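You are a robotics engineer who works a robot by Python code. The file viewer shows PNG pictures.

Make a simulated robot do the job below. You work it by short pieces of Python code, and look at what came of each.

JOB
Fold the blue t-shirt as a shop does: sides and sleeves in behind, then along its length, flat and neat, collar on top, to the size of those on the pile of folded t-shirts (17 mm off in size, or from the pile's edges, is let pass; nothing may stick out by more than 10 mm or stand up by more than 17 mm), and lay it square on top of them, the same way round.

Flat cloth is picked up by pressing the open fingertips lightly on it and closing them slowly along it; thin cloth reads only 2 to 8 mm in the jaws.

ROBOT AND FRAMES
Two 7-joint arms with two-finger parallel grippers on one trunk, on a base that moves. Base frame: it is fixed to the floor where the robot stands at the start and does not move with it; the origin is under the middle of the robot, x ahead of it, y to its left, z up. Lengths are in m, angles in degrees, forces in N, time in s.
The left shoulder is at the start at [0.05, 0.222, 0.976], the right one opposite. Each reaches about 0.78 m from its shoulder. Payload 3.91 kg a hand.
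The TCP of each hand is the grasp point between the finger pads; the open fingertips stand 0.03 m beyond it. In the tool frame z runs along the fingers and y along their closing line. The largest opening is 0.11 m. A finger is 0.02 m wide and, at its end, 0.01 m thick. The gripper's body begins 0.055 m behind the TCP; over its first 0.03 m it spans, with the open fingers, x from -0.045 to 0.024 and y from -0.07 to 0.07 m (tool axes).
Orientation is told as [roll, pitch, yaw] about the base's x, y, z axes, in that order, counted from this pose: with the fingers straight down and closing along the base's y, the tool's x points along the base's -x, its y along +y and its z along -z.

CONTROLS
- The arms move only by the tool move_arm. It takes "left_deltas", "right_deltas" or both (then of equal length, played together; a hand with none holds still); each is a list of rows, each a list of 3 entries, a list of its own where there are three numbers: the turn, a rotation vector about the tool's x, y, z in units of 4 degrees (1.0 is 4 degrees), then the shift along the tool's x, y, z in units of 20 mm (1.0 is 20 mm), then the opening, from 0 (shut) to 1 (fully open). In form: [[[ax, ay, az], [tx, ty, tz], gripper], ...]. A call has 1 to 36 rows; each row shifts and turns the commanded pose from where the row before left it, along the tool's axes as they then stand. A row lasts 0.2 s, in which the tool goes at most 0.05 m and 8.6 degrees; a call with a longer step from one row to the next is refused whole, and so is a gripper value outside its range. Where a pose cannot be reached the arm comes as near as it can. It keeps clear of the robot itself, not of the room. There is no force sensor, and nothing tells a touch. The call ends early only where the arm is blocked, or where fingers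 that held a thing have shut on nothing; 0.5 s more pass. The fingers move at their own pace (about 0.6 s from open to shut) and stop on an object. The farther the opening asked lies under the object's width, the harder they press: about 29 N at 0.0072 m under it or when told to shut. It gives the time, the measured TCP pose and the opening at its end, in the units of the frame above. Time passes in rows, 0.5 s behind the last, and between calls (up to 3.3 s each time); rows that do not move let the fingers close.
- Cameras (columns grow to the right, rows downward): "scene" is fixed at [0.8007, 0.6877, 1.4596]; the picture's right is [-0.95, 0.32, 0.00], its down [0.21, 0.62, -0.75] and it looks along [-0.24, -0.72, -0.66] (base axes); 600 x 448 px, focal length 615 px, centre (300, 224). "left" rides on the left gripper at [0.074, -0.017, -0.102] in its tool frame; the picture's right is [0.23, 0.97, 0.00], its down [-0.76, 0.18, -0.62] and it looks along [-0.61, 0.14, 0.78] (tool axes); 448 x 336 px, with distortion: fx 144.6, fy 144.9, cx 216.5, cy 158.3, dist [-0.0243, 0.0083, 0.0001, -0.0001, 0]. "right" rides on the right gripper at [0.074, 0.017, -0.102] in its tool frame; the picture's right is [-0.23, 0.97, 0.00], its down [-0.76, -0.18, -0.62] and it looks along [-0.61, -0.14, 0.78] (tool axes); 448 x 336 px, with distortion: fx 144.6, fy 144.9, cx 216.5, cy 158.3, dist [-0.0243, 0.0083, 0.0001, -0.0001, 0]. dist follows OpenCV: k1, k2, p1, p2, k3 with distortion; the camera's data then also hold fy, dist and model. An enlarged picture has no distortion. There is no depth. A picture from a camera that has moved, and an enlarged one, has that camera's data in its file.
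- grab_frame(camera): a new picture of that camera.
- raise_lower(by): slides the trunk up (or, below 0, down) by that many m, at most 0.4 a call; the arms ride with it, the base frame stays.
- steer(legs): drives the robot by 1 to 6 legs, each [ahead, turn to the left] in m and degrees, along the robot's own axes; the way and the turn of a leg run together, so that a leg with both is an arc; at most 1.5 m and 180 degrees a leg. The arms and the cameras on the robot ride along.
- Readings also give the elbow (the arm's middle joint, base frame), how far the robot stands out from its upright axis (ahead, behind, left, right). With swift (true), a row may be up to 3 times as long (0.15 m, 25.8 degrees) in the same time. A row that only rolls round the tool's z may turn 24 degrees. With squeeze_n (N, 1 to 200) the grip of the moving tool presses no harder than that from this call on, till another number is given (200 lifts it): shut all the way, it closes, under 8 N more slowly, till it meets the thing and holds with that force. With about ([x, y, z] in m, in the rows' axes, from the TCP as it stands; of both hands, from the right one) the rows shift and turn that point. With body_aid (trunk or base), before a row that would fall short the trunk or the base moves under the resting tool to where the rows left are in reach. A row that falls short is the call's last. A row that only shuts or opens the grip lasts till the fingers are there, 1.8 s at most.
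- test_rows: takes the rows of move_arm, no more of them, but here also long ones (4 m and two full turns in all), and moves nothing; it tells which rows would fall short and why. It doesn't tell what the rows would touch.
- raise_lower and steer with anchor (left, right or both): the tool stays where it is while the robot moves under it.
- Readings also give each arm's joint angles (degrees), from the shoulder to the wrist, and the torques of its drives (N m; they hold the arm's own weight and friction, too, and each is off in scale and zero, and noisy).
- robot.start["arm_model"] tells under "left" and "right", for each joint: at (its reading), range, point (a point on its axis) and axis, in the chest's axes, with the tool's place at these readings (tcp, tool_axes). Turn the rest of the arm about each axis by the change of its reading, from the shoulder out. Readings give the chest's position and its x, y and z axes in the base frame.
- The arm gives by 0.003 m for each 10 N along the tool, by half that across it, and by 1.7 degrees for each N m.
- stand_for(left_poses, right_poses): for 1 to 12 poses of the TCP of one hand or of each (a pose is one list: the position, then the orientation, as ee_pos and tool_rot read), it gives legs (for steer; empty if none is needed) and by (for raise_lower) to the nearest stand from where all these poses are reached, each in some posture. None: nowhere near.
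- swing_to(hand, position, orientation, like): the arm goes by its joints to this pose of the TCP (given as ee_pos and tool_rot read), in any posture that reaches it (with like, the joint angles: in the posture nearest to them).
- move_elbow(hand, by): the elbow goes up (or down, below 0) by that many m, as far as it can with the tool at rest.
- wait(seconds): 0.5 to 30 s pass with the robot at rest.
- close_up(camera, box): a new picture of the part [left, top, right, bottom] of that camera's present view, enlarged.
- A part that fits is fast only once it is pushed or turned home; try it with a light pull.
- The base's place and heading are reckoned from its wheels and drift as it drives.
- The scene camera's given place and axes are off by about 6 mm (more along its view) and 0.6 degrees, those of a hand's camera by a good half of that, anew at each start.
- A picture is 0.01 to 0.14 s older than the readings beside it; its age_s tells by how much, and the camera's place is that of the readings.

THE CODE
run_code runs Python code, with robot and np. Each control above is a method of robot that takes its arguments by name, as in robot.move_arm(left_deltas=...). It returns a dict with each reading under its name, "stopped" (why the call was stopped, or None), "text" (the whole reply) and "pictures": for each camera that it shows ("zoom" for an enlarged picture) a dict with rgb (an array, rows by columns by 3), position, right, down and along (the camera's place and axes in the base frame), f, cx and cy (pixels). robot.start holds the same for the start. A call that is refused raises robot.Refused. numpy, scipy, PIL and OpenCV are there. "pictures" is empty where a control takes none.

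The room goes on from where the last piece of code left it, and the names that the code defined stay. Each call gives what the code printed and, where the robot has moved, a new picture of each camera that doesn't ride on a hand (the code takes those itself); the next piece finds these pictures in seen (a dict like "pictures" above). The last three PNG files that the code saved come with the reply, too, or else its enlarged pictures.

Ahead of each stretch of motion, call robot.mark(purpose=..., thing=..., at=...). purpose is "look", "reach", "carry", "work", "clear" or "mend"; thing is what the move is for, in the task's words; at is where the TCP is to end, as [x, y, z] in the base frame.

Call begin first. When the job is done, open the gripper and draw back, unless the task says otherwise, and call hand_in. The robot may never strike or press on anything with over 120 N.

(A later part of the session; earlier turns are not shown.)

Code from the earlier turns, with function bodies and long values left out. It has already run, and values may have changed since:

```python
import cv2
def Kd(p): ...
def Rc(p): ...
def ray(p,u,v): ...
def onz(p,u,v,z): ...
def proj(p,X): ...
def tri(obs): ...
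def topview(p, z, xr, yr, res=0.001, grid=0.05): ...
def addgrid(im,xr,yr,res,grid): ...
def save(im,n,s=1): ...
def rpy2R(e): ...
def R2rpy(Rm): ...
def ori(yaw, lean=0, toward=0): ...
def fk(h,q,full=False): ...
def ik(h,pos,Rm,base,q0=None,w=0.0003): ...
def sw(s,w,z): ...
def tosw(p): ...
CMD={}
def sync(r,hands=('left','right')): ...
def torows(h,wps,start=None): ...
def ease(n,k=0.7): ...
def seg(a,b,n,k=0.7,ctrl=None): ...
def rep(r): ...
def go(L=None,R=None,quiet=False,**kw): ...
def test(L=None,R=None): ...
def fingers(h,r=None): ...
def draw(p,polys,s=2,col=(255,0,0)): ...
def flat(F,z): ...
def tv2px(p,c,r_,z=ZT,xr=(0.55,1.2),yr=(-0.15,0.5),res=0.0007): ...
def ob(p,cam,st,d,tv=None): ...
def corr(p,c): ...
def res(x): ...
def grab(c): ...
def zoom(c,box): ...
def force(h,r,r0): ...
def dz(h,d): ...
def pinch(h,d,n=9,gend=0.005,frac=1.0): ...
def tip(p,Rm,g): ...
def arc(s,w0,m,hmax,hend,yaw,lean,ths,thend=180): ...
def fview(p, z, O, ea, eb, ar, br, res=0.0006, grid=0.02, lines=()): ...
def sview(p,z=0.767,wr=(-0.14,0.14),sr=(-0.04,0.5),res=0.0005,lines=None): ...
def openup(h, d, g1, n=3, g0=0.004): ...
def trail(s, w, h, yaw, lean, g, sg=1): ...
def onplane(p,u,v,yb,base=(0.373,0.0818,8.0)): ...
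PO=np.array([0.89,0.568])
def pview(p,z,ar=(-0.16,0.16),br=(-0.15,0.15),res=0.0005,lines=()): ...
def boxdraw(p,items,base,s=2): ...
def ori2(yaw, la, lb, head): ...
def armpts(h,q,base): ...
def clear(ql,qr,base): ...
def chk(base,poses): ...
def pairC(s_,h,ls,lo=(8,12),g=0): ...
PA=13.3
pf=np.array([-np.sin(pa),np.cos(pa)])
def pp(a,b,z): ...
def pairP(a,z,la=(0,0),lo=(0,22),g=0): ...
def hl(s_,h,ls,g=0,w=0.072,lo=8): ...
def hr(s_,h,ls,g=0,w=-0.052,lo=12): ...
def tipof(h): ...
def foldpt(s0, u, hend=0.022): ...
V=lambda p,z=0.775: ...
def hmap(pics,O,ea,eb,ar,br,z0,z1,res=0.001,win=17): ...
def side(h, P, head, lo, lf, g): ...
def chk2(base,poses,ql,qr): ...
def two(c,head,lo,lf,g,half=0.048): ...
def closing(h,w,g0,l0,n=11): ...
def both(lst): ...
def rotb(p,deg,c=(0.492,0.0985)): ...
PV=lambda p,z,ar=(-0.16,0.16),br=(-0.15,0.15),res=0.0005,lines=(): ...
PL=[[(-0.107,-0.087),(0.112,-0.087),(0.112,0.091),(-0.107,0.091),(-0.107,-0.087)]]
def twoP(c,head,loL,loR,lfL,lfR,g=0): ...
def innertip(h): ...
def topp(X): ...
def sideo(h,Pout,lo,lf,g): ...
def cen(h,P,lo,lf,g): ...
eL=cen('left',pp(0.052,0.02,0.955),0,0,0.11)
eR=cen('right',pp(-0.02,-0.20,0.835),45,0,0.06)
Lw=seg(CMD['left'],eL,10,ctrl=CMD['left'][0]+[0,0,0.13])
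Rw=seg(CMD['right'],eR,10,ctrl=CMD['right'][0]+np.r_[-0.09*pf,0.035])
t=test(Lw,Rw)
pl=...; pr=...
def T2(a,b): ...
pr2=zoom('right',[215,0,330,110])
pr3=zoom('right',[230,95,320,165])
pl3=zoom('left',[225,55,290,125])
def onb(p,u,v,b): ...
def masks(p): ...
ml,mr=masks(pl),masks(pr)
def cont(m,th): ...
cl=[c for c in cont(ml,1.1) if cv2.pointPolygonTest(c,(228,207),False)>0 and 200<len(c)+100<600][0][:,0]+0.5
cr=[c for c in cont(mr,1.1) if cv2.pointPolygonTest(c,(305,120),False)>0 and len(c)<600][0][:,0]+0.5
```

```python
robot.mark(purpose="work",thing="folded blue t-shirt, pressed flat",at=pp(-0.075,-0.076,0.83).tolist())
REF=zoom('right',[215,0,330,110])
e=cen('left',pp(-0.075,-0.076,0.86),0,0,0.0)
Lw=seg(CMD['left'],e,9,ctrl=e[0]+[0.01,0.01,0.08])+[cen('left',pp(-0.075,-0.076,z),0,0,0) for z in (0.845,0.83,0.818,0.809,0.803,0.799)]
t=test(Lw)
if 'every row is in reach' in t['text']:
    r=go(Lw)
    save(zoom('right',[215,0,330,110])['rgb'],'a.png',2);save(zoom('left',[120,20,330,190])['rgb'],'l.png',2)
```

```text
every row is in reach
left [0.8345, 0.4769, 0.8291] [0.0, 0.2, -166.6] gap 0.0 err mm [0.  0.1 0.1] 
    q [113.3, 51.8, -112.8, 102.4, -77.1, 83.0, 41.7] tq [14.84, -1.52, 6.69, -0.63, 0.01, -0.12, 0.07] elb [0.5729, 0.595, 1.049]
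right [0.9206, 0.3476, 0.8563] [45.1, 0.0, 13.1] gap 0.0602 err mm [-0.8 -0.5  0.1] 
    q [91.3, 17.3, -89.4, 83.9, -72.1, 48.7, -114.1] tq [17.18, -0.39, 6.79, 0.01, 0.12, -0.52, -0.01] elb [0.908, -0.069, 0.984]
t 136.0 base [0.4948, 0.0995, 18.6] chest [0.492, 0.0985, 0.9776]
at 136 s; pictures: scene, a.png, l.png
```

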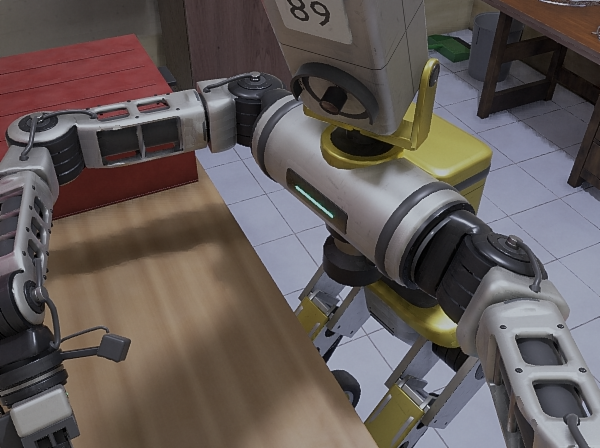

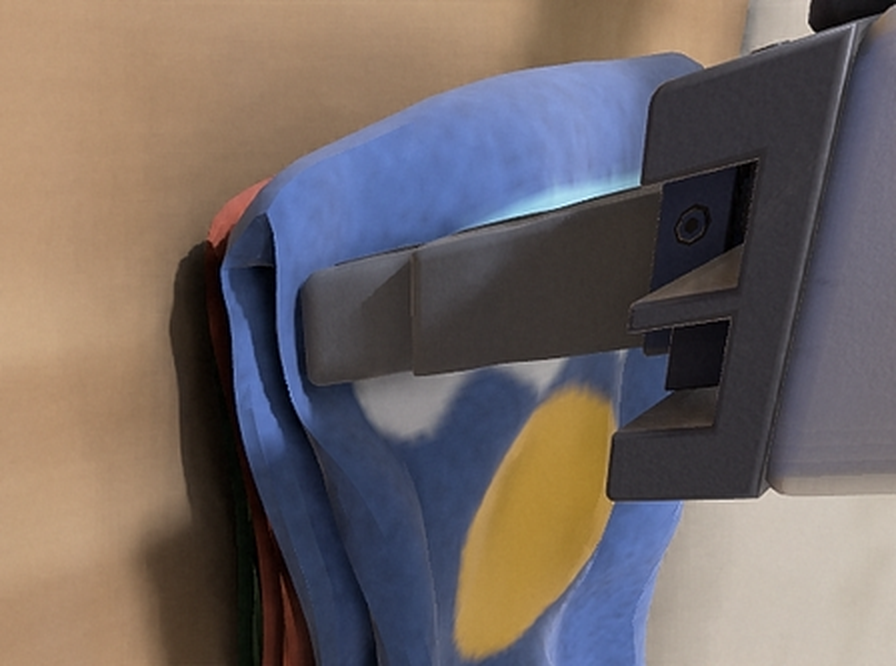

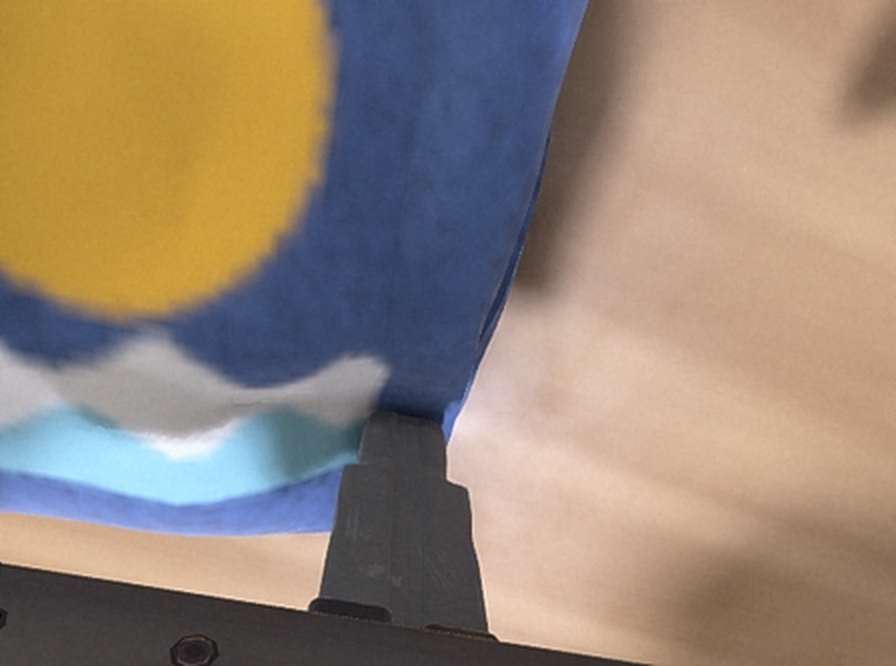

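```python
for zs in [(0.795,0.791),(0.787,),(0.784,),(0.781,)]:
    r=go([cen('left',pp(-0.075,-0.076,z),0,0,0) for z in zs],quiet=True);e=(r['left_ee_pos'][2]-CMD['left'][0][2])*1000;print(zs[-1],round(e,1),r['left_joint torques'])
    if e>1.3: break
save(zoom('right',[215,0,330,110])['rgb'],'a.png',2)
r=go([cen('left',pp(-0.075,-0.076,z),0,0,0) for z in (0.795,0.812,0.83,0.848,0.86)],quiet=True)
q=zoom('right',[215,0,330,110]);save(q['rgb'],'b.png',2);save(REF['rgb'],'c.png',2)
```

```text
0.791 0.7 [14.91, -1.67, 6.4, -0.51, 0.03, -0.09, 0.05]
0.787 1.2 [13.94, -1.85, 6.02, -0.5, 0.04, -0.12, 0.06]
0.784 1.9 [13.45, -1.67, 5.72, -0.39, 0.09, -0.07, 0.07]
at 140 s; pictures: scene, a.png, b.png, c.png
```

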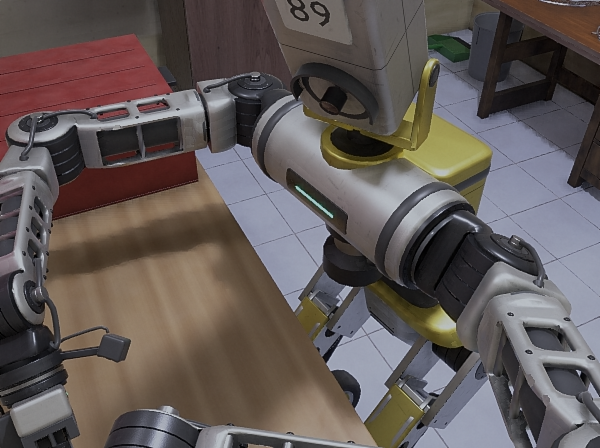

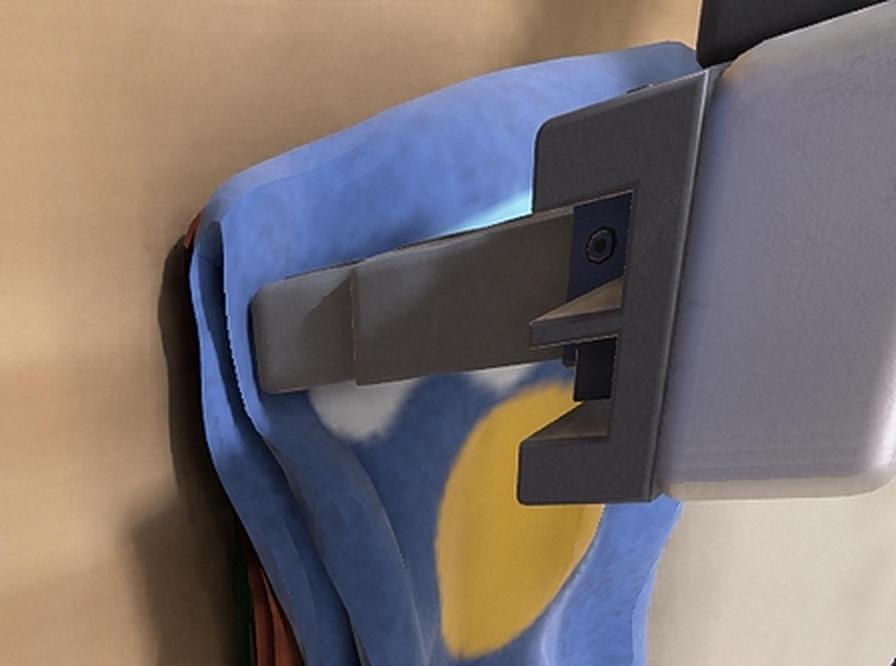

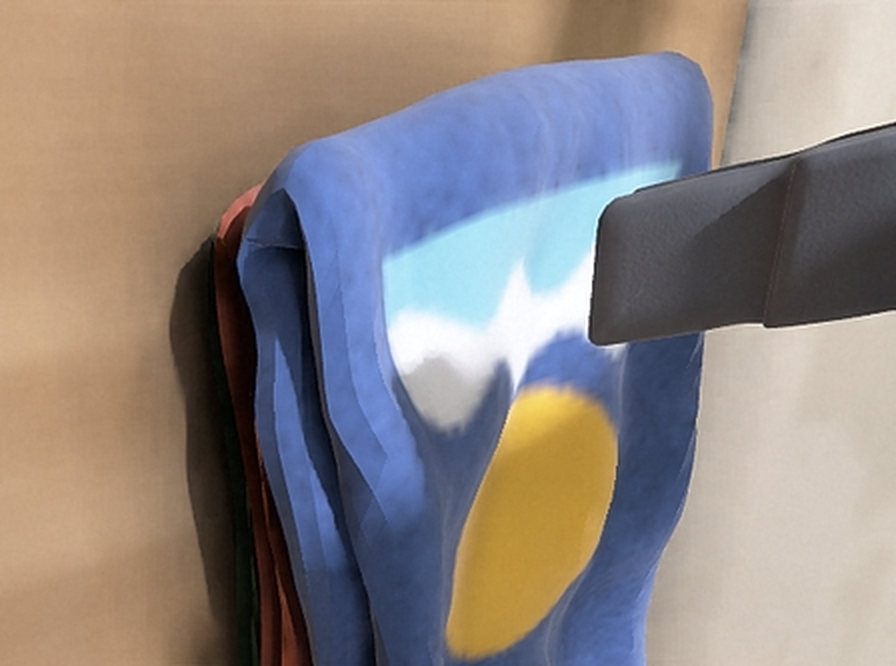

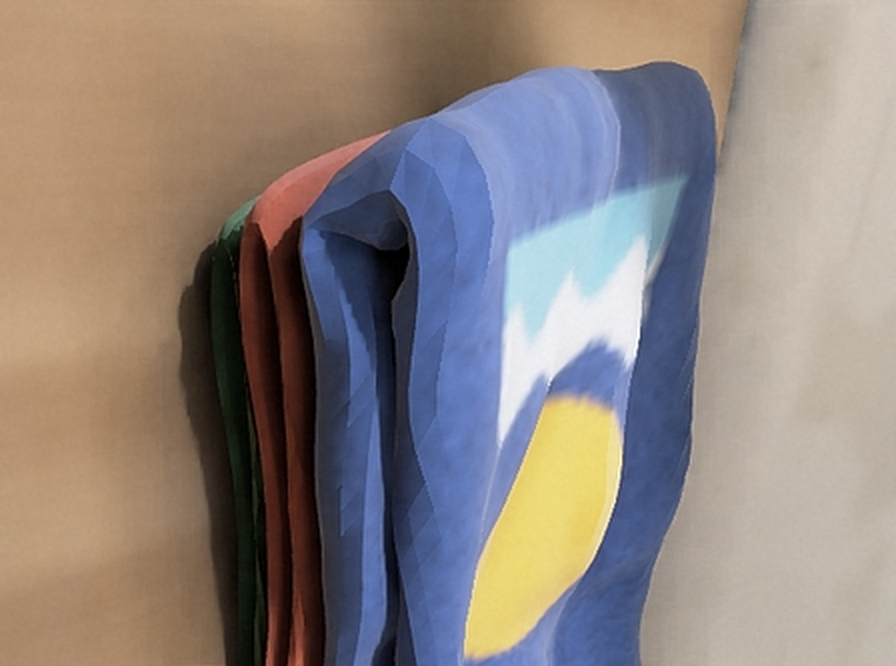

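```python
pl=zoom('left',[60,0,300,190]);pr=zoom('right',[190,0,350,170])
save(pl['rgb'],'l.png',2);save(pr['rgb'],'r.png',2)
save(np.hstack([PV(pl,0.805,lines=PL),PV(pl,0.785,lines=PL)]),'a.png');print(topp(pl['position']),topp(pr['position']))
for b in (-0.088,-0.095,-0.10): print(b,[onb(q,u,v,b) for u,v in [(238,265),(255,400),(290,550),(217,235)]])
print([onb(q,u,v,-0.078) for u,v in [(385,255),(390,370),(420,480),(430,600)]])
```

```text
[-0.004 -0.062  0.991] [-0.095 -0.28   0.938]
-0.088 [array([-0.09 , -0.088,  0.786]), array([-0.063, -0.088,  0.786]), array([-0.029, -0.088,  0.792]), array([-0.096, -0.088,  0.781])]
-0.095 [array([-0.09 , -0.095,  0.791]), array([-0.065, -0.095,  0.792]), array([-0.032, -0.095,  0.797]), array([-0.096, -0.095,  0.786])]
-0.1 [array([-0.09 , -0.1  ,  0.795]), array([-0.065, -0.1  ,  0.796]), array([-0.033, -0.1  ,  0.801]), array([-0.096, -0.1  ,  0.791])]
[array([-0.084, -0.078,  0.816]), array([-0.064, -0.078,  0.816]), array([-0.042, -0.078,  0.823]), array([-0.014, -0.078,  0.826])]
at 140 s; pictures: l.png, r.png, a.png
```

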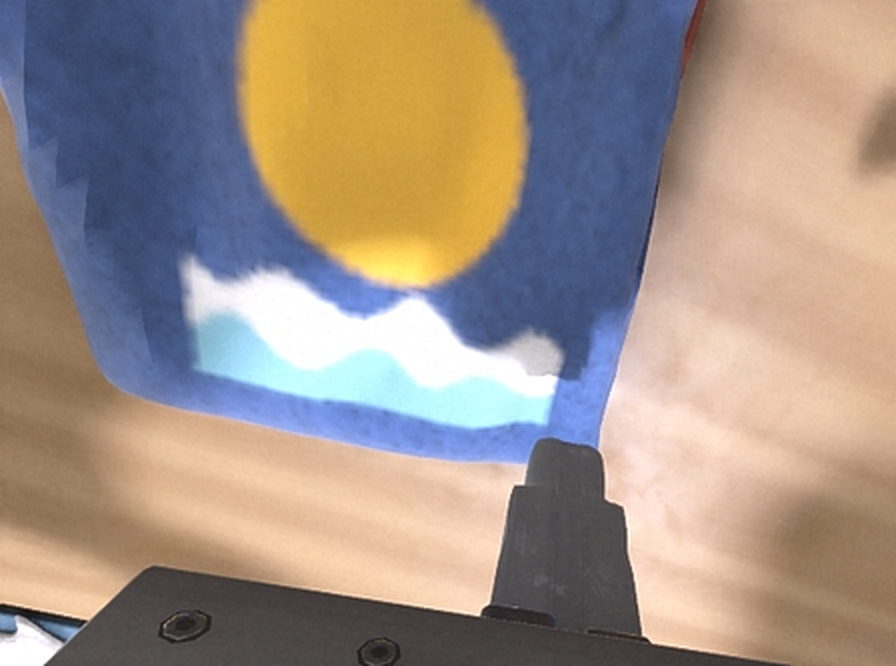

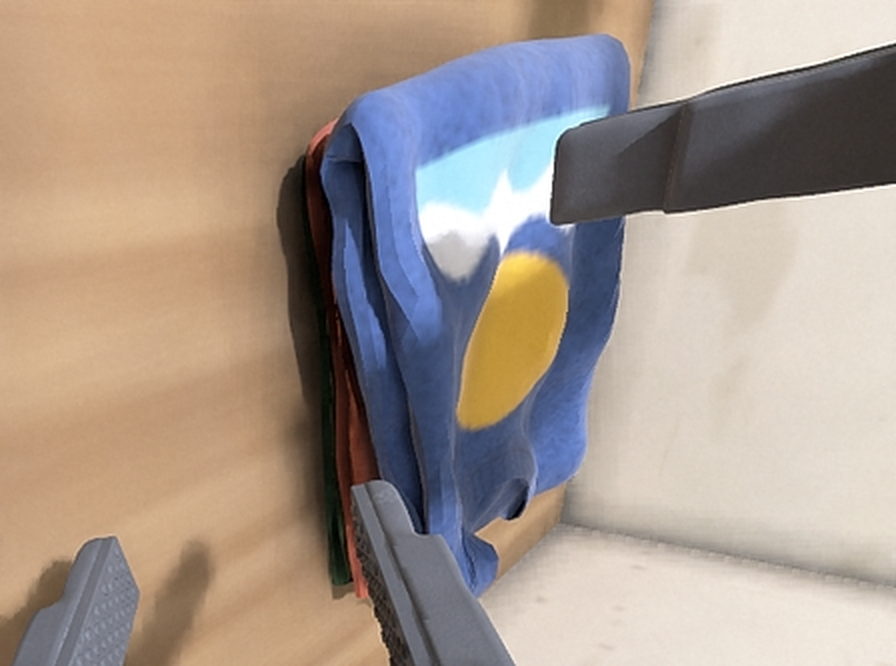

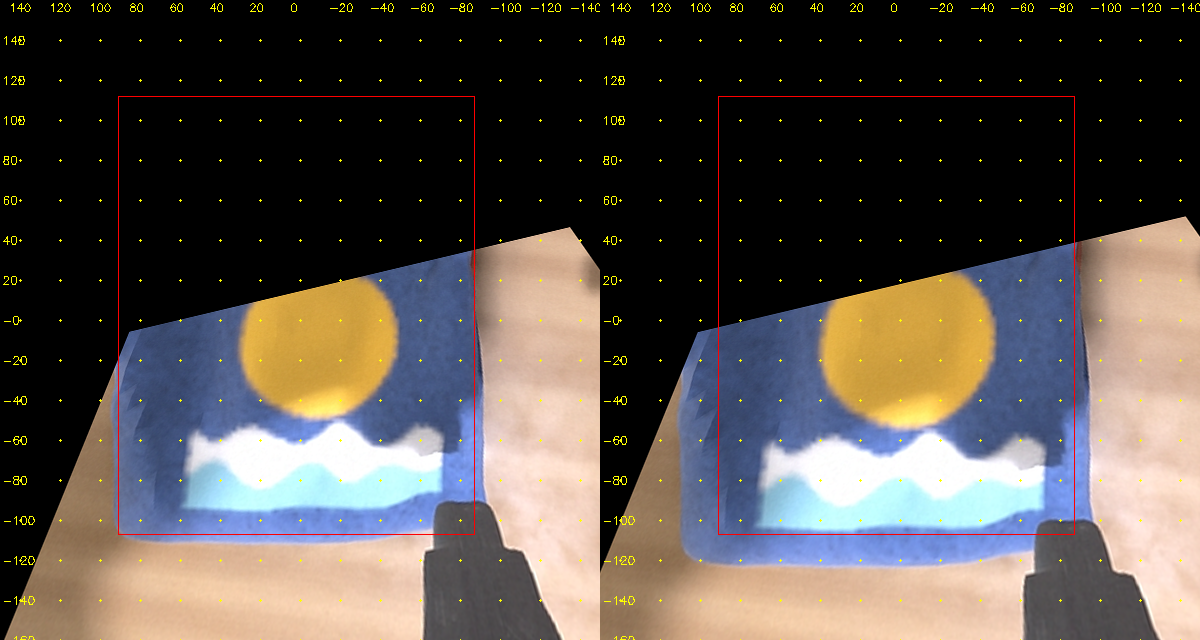

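```python
def vp(a,b,z,yaw,g): return tip(pp(a,b,z),ori(PA+yaw),g)
def pat(a,b,yaw,g,zb,n,start,ztop=0.852):
    e=vp(a,b,ztop,yaw,g)
    W=seg(start,e,n,k=0.3,ctrl=(start[0]+e[0])/2+[0,0,0.018])
    W+=[vp(a,b,z,yaw,g) for z in (0.836,0.82,0.806,0.796,zb+0.003,zb,zb,0.80,0.824,ztop-0.004)]
    return W
robot.mark(purpose="work",thing="folded blue t-shirt, pressed flat",at=pp(-0.062,0.068,0.815).tolist())
W=pat(-0.089,0.0,180,0.04,0.784,4,CMD['left']);W+=pat(-0.062,0.068,270,0.036,0.784,12,W[-1])
t=test(W)
if 'every row is in reach' in t['text']:
    r=go(W)
    pl=zoom('left',[70,10,360,200]);pr=zoom('right',[190,0,350,170])
    save(pl['rgb'],'l.png',2);save(pr['rgb'],'r.png',2);save(np.hstack([PV(pl,0.805,lines=PL),PV(pl,0.785,lines=PL)]),'a.png');print(topp(pl['position']))
```

```text
every row is in reach
Traceback (most recent call last):
  File "code74", line 11, in <module>
    r=go(W)
  File "code9", line 28, in go
    r=robot.move_arm(**a,**kw)
Refused: row 20 steps farther than a row can; nothing moved
at 140 s; pictures: scene
```

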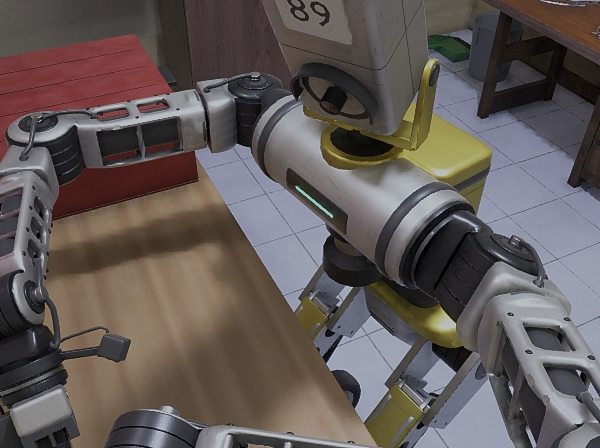

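```python
W1=pat(-0.089,0.0,180,0.04,0.784,4,CMD['left']);W2=pat(-0.062,0.068,270,0.036,0.784,13,W1[-1])
rows=torows('left',W1+W2);print(len(rows),max(np.linalg.norm(x[0])*4 for x in rows),max(np.linalg.norm(x[1])*20 for x in rows))
W=W1[:-1]+pat(-0.062,0.068,270,0.036,0.784,13,W1[-1])
rows=torows('left',W);print(len(rows),max(np.linalg.norm(x[0])*4 for x in rows),max(np.linalg.norm(x[1])*20 for x in rows))
r=go(W1,quiet=True)
if not r['stopped']: r=go(W2)
pl=zoom('left',[70,10,360,200]);pr=zoom('right',[190,0,350,170])
save(pl['rgb'],'l.png',2);save(pr['rgb'],'r.png',2);save(np.hstack([PV(pl,0.805,lines=PL),PV(pl,0.785,lines=PL)]),'a.png');print(topp(pl['position']))
```

```text
37 8.100644213047584 24.00000000000002
36 8.100644213047584 26.54998391395028
left [0.8142, 0.6197, 0.878] [0.0, 0.1, -77.0] gap 0.0359 err mm [ 0.2 -0.2  0. ] 
    q [120.4, 60.2, -116.6, 83.6, -75.6, 91.9, 104.5] tq [15.27, -4.3, 6.95, -1.14, 0.19, 0.03, 0.02] elb [0.526, 0.608, 1.053]
right [0.9208, 0.3476, 0.8563] [45.1, 0.0, 13.1] gap 0.0602 err mm [-0.6 -0.5  0.1] 
    q [91.2, 17.3, -89.4, 83.9, -72.1, 48.6, -114.1] tq [17.42, -0.44, 6.75, 0.04, 0.13, -0.55, 0.0] elb [0.908, -0.069, 0.985]
t 148.4 base [0.4948, 0.0995, 18.6] chest [0.4921, 0.0985, 0.9783]
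[-0.075  0.139  0.979]
at 148 s; pictures: scene, l.png, r.png, a.png
```

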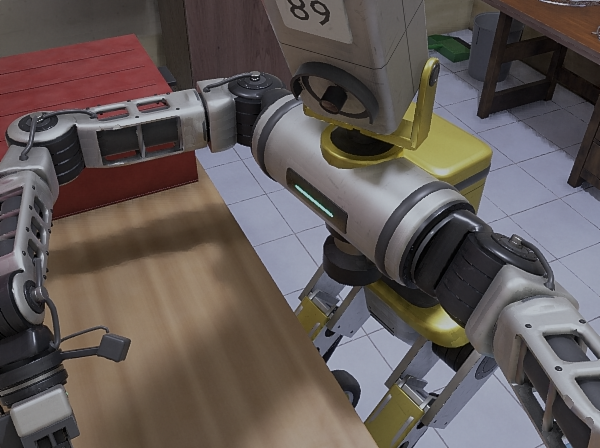

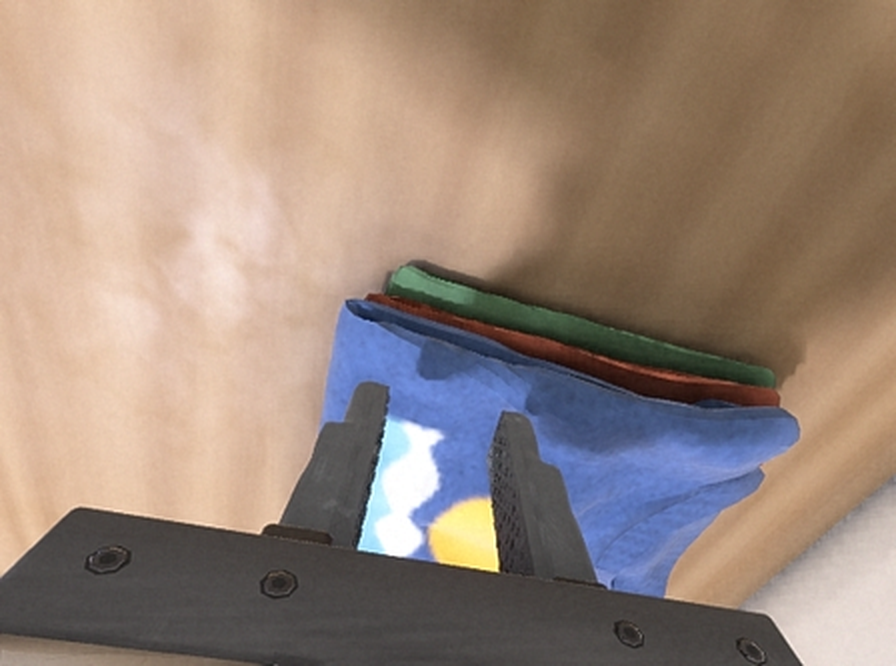

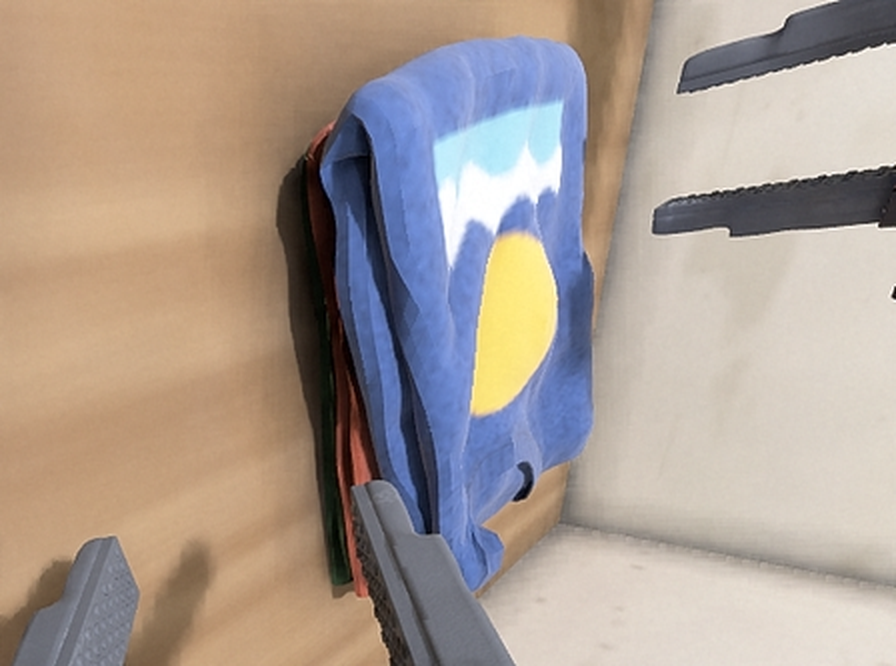

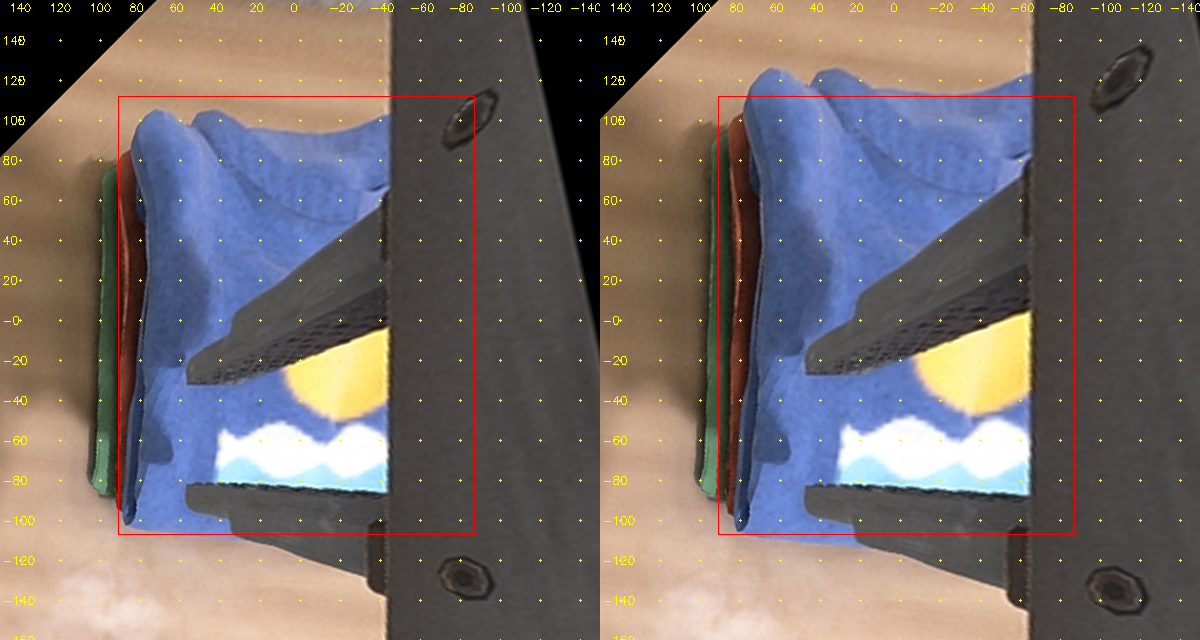

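```python
robot.mark(purpose="work",thing="folded blue t-shirt, pressed flat",at=pp(0.0,-0.072,0.817).tolist())
W=pat(0.04,0.067,270,0.054,0.786,5,CMD['left']);W+=pat(-0.002,-0.072,270,0.04,0.786,6,W[-1],ztop=0.856)
t=test(W)
if 'every row is in reach' in t['text']:
    r=go(W)
    pl=zoom('left',[70,10,380,200]);pr=zoom('right',[190,0,350,170])
    save(pl['rgb'],'l.png',2);save(pr['rgb'],'r.png',2);save(zoom('left',[240,90,350,185])['rgb'],'a.png',2);print(topp(pl['position']))
```

```text
every row is in reach
left [0.9044, 0.4981, 0.8822] [-0.1, 0.2, -76.8] gap 0.04 err mm [-0.2  0.6  0.2] 
    q [115.5, 39.1, -113.0, 78.5, -69.8, 88.2, 119.6] tq [18.68, -2.06, 6.68, -1.6, 0.2, 0.04, 0.01] elb [0.623, 0.561, 1.075]
right [0.9207, 0.3476, 0.8563] [45.1, 0.0, 13.1] gap 0.0602 err mm [-0.7 -0.5  0.1] 
    q [91.2, 17.3, -89.4, 83.9, -72.1, 48.6, -114.1] tq [17.41, -0.34, 6.72, 0.1, 0.12, -0.56, 0.01] elb [0.908, -0.069, 0.985]
t 155.0 base [0.4948, 0.0995, 18.6] chest [0.492, 0.0985, 0.9781]
[-0.015 -0.     0.983]
at 155 s; pictures: scene, l.png, r.png, a.png
```

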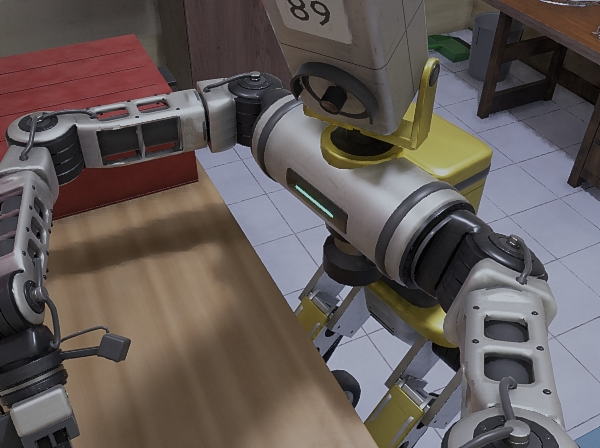

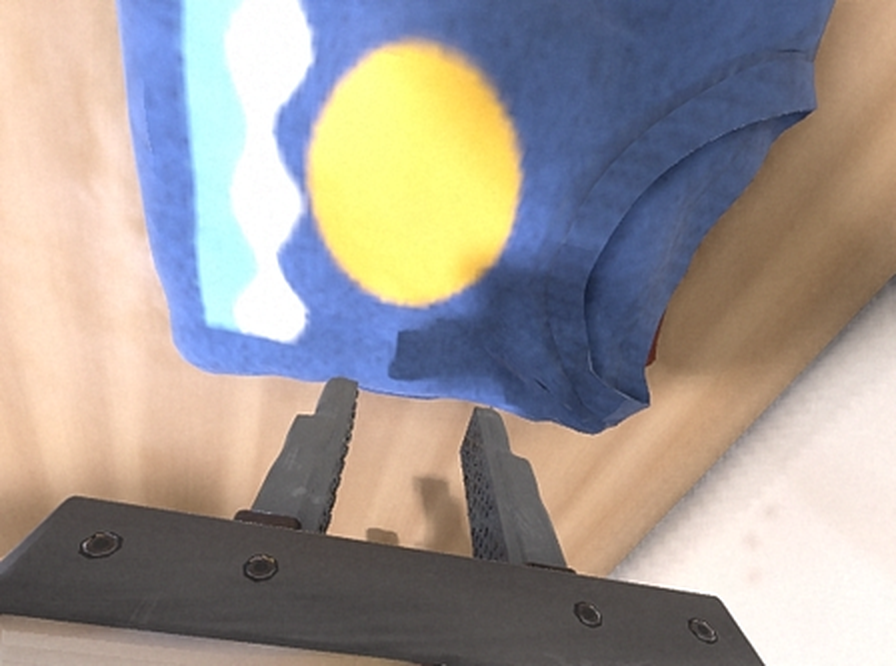

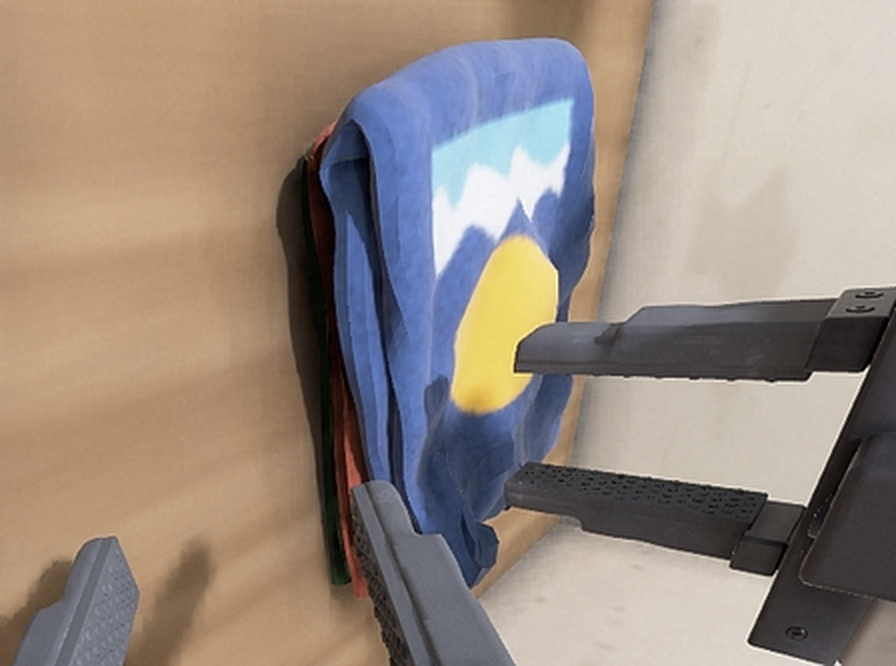

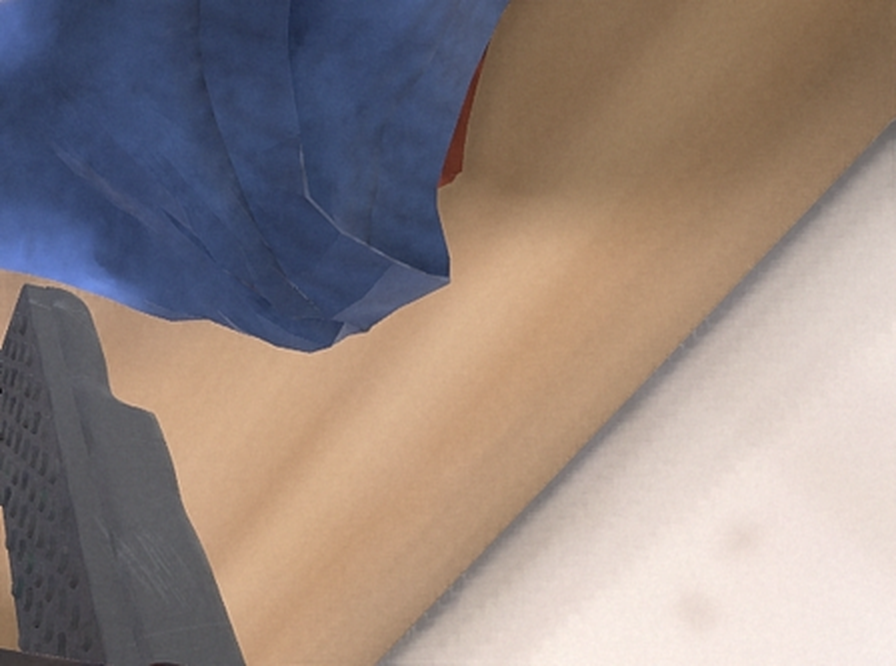

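```python
za=zoom('left',[240,90,350,185]);zb=zoom('right',[235,110,295,160]);save(zb['rgb'],'b.png',2)
im=cv2.resize(zb['rgb'],None,fx=2,fy=2,interpolation=cv2.INTER_CUBIC)
for (u,v),col in [((449,280),(255,0,0)),((310,352),(0,255,0)),((370,330),(255,255,0))]:
    for z in np.arange(0.80,0.856,0.01):
        X=onz(za,u/2,v/2,z);q_=proj(zb,X)[0]*2;cv2.circle(im,tuple(int(x) for x in q_),3,col,-1);cv2.putText(im,f'{z:.2f}',(int(q_[0])+3,int(q_[1])-4),0,0.4,col,1)
    print([topp(onz(za,u/2,v/2,z)) for z in (0.82,0.83,0.84)])
save(im,'b.png')
```

```text
[array([ 0.102, -0.059,  0.82 ]), array([ 0.095, -0.055,  0.83 ]), array([ 0.088, -0.052,  0.84 ])]
[array([ 0.085, -0.078,  0.82 ]), array([ 0.079, -0.074,  0.83 ]), array([ 0.072, -0.069,  0.84 ])]
[array([ 0.093, -0.072,  0.82 ]), array([ 0.087, -0.067,  0.83 ]), array([ 0.08 , -0.063,  0.84 ])]
at 155 s; pictures: b.png
```

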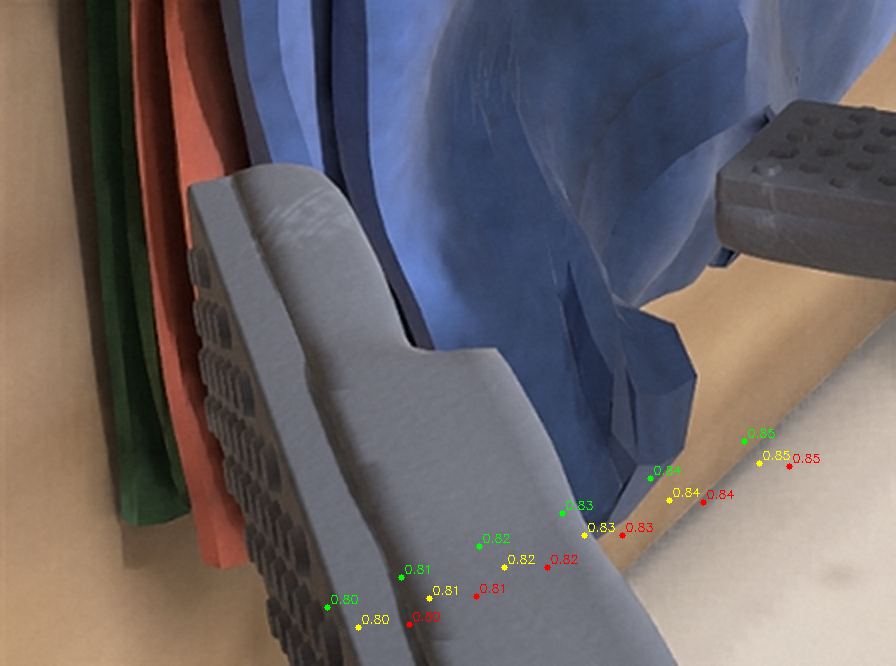

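```python
robot.mark(purpose="work",thing="right shoulder of the folded blue t-shirt",at=pp(0.074,-0.059,0.815).tolist())
e=vp(0.060,-0.052,0.852,270,0)
W=seg(CMD['left'],e,5,k=0.3,ctrl=(CMD['left'][0]+e[0])/2+[0,0,0.012])
W+=[vp(a,b,z,270,0) for a,b,z in [(0.063,-0.053,0.84),(0.067,-0.055,0.828),(0.071,-0.057,0.816),(0.074,-0.059,0.804),(0.074,-0.059,0.794),(0.074,-0.059,0.787),(0.074,-0.059,0.783),(0.074,-0.059,0.783),(0.074,-0.059,0.783),(0.074,-0.059,0.797),(0.073,-0.059,0.818),(0.071,-0.058,0.84)]]
e2=vp(0.012,0.005,0.90,270,0.11);U=seg(W[-1],e2,6,ctrl=W[-1][0]+[0,0,0.055]);W+=U
t=test(W)
if 'every row is in reach' in t['text']:
    r=go(W)
    pl=zoom('left',[90,10,350,200]);pr=zoom('right',[200,0,340,160])
    save(pl['rgb'],'l.png',2);save(pr['rgb'],'r.png',2);save(np.hstack([PV(pl,0.81,lines=PL),PV(pl,0.785,lines=PL)]),'a.png');print(topp(pl['position']))
```

```text
every row is in reach
left [0.9002, 0.5758, 0.93] [0.1, 0.0, -76.7] gap 0.1099 err mm [-0.3  0.2  0. ] 
    q [118.4, 40.3, -113.7, 63.5, -69.0, 95.5, 104.4] tq [18.73, -2.73, 5.93, -1.56, 0.18, 0.04, -0.04] elb [0.614, 0.563, 1.085]
right [0.9208, 0.3475, 0.8562] [45.1, 0.0, 13.1] gap 0.0602 err mm [-0.6 -0.6 -0. ] 
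    q [91.2, 17.3, -89.4, 83.9, -72.1, 48.6, -114.1] tq [17.58, -0.6, 6.83, 0.1, 0.11, -0.54, 0.01] elb [0.908, -0.069, 0.985]
t 160.1 base [0.4949, 0.0995, 18.6] chest [0.4921, 0.0984, 0.9782]
[-0.002  0.077  1.031]
at 160 s; pictures: scene, l.png, r.png, a.png
```

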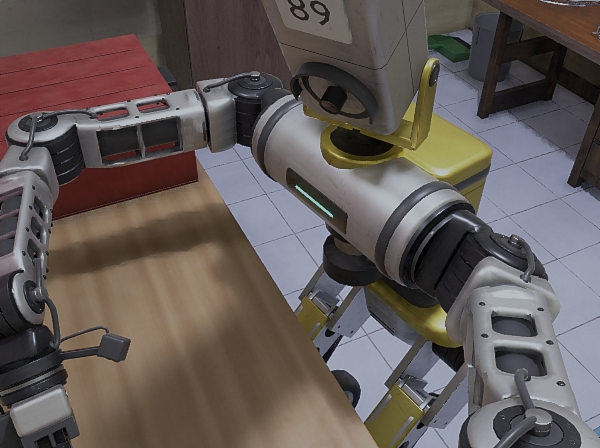

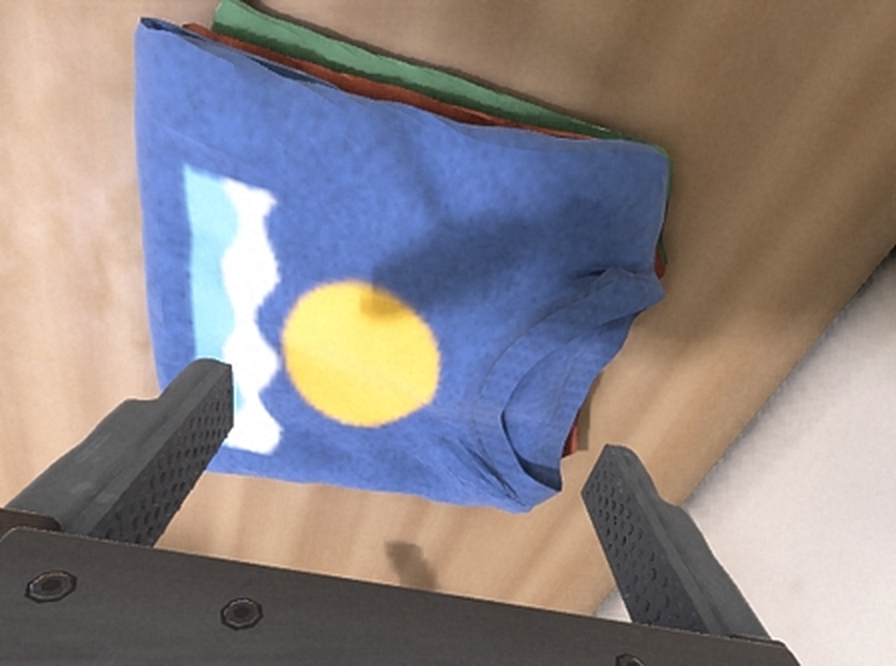

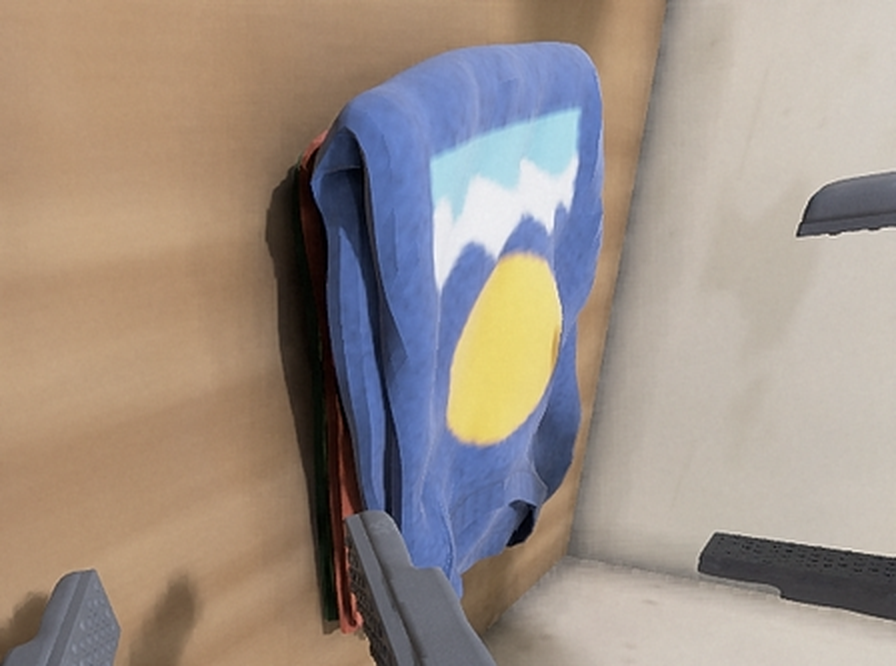

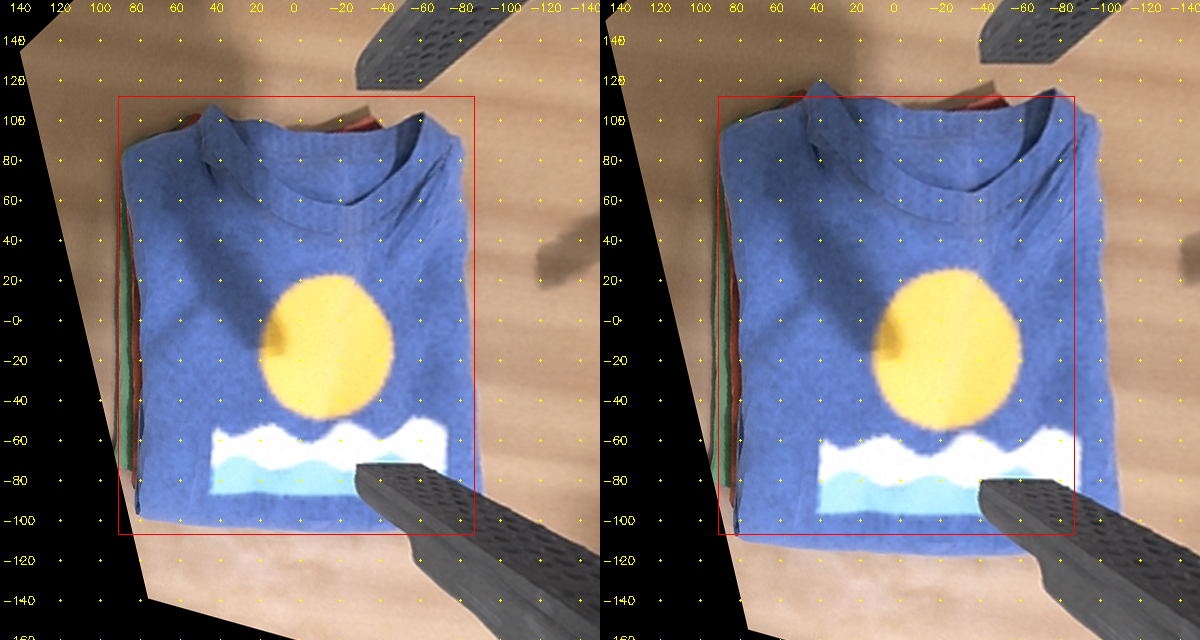

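```python
print('wave BL',T2((184,167),(582,108)),'wave TR',T2((277,452),(442,292)),'neck R',T2((560,490),(463,590)),'neck L',T2((664,293),(530,532)))
print('left crest',[onb(pr,u,v,0.066) for u,v in [(597,80),(603,130),(603,230),(590,290),(578,330),(580,420),(572,470)]])
print('right crest',[onb(pr,u,v,-0.072) for u,v in [(420,110),(430,160),(435,290),(432,380),(425,470),(445,550)]])
ml,mr=masks(pl),masks(pr)
cl=[c for c in cont(ml,1.1) if cv2.pointPolygonTest(c,(180,177),False)>0 and len(c)<500][0][:,0]+0.5
cr=[c for c in cont(mr,1.1) if cv2.pointPolygonTest(c,(252,175),False)>0 and len(c)<600][0][:,0]+0.5
for u,v in cl[::16]:
    zs=np.arange(0.795,0.845,0.0005);X=np.array([onz(pl,u,v,z) for z in zs]);uv=proj(pr,X);d=np.linalg.norm(uv[:,None]-cr[None],axis=2).min(1)
    k=[i for i in range(1,len(zs)-1) if d[i]<1.2 and d[i]<=d[i-1] and d[i]<d[i+1]]
    print(topp(X[45])[:2],[float(round(zs[i],3)) for i in k])
save(zoom('right',[230,0,320,80])['rgb'],'a.png',2);save(zoom('right',[230,80,310,160])['rgb'],'b.png',2);save(zoom('left',[110,0,310,110])['rgb'],'c.png',2)
```

```text
wave BL (array([-0.086,  0.045,  0.814]), [0.0006, 0.0006]) wave TR (array([-0.05 , -0.066,  0.817]), [0.0011, 0.0011]) neck R (array([ 0.09 , -0.049,  0.821]), [0.0077, 0.0077]) neck L (array([0.104, 0.046, 0.81 ]), [0.0024, 0.0024])
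left crest [array([-0.094,  0.066,  0.811]), array([-0.077,  0.066,  0.816]), array([-0.042,  0.066,  0.821]), array([-0.018,  0.066,  0.819]), array([-0.001,  0.066,  0.815]), array([0.043, 0.066, 0.822]), array([0.071, 0.066, 0.821])]
right crest [array([-0.099, -0.072,  0.814]), array([-0.087, -0.072,  0.817]), array([-0.053, -0.072,  0.818]), array([-0.024, -0.072,  0.817]), array([ 0.011, -0.072,  0.813]), array([ 0.046, -0.072,  0.821])]
[-0.026  0.02 ] [0.821]
[-0.038  0.013] [0.799, 0.82]
[-0.046 -0.001] [0.809, 0.81, 0.812, 0.818, 0.82, 0.821]
[-0.046 -0.016] [0.813, 0.829]
[-0.04  -0.029] [0.813, 0.837]
[-0.026 -0.04 ] [0.81, 0.842]
[-0.01  -0.042] [0.809, 0.84]
[ 0.004 -0.036] [0.806, 0.833]
[ 0.017 -0.023] [0.81, 0.811, 0.818, 0.82, 0.821, 0.823]
[ 0.021 -0.009] [0.799, 0.801, 0.802, 0.817, 0.818, 0.819]
[0.017 0.005] [0.819, 0.82]
[0.005 0.016] [0.822, 0.823]
[-0.01   0.022] [0.823]
[-0.023  0.021] [0.822]
at 160 s; pictures: a.png, b.png, c.png
```

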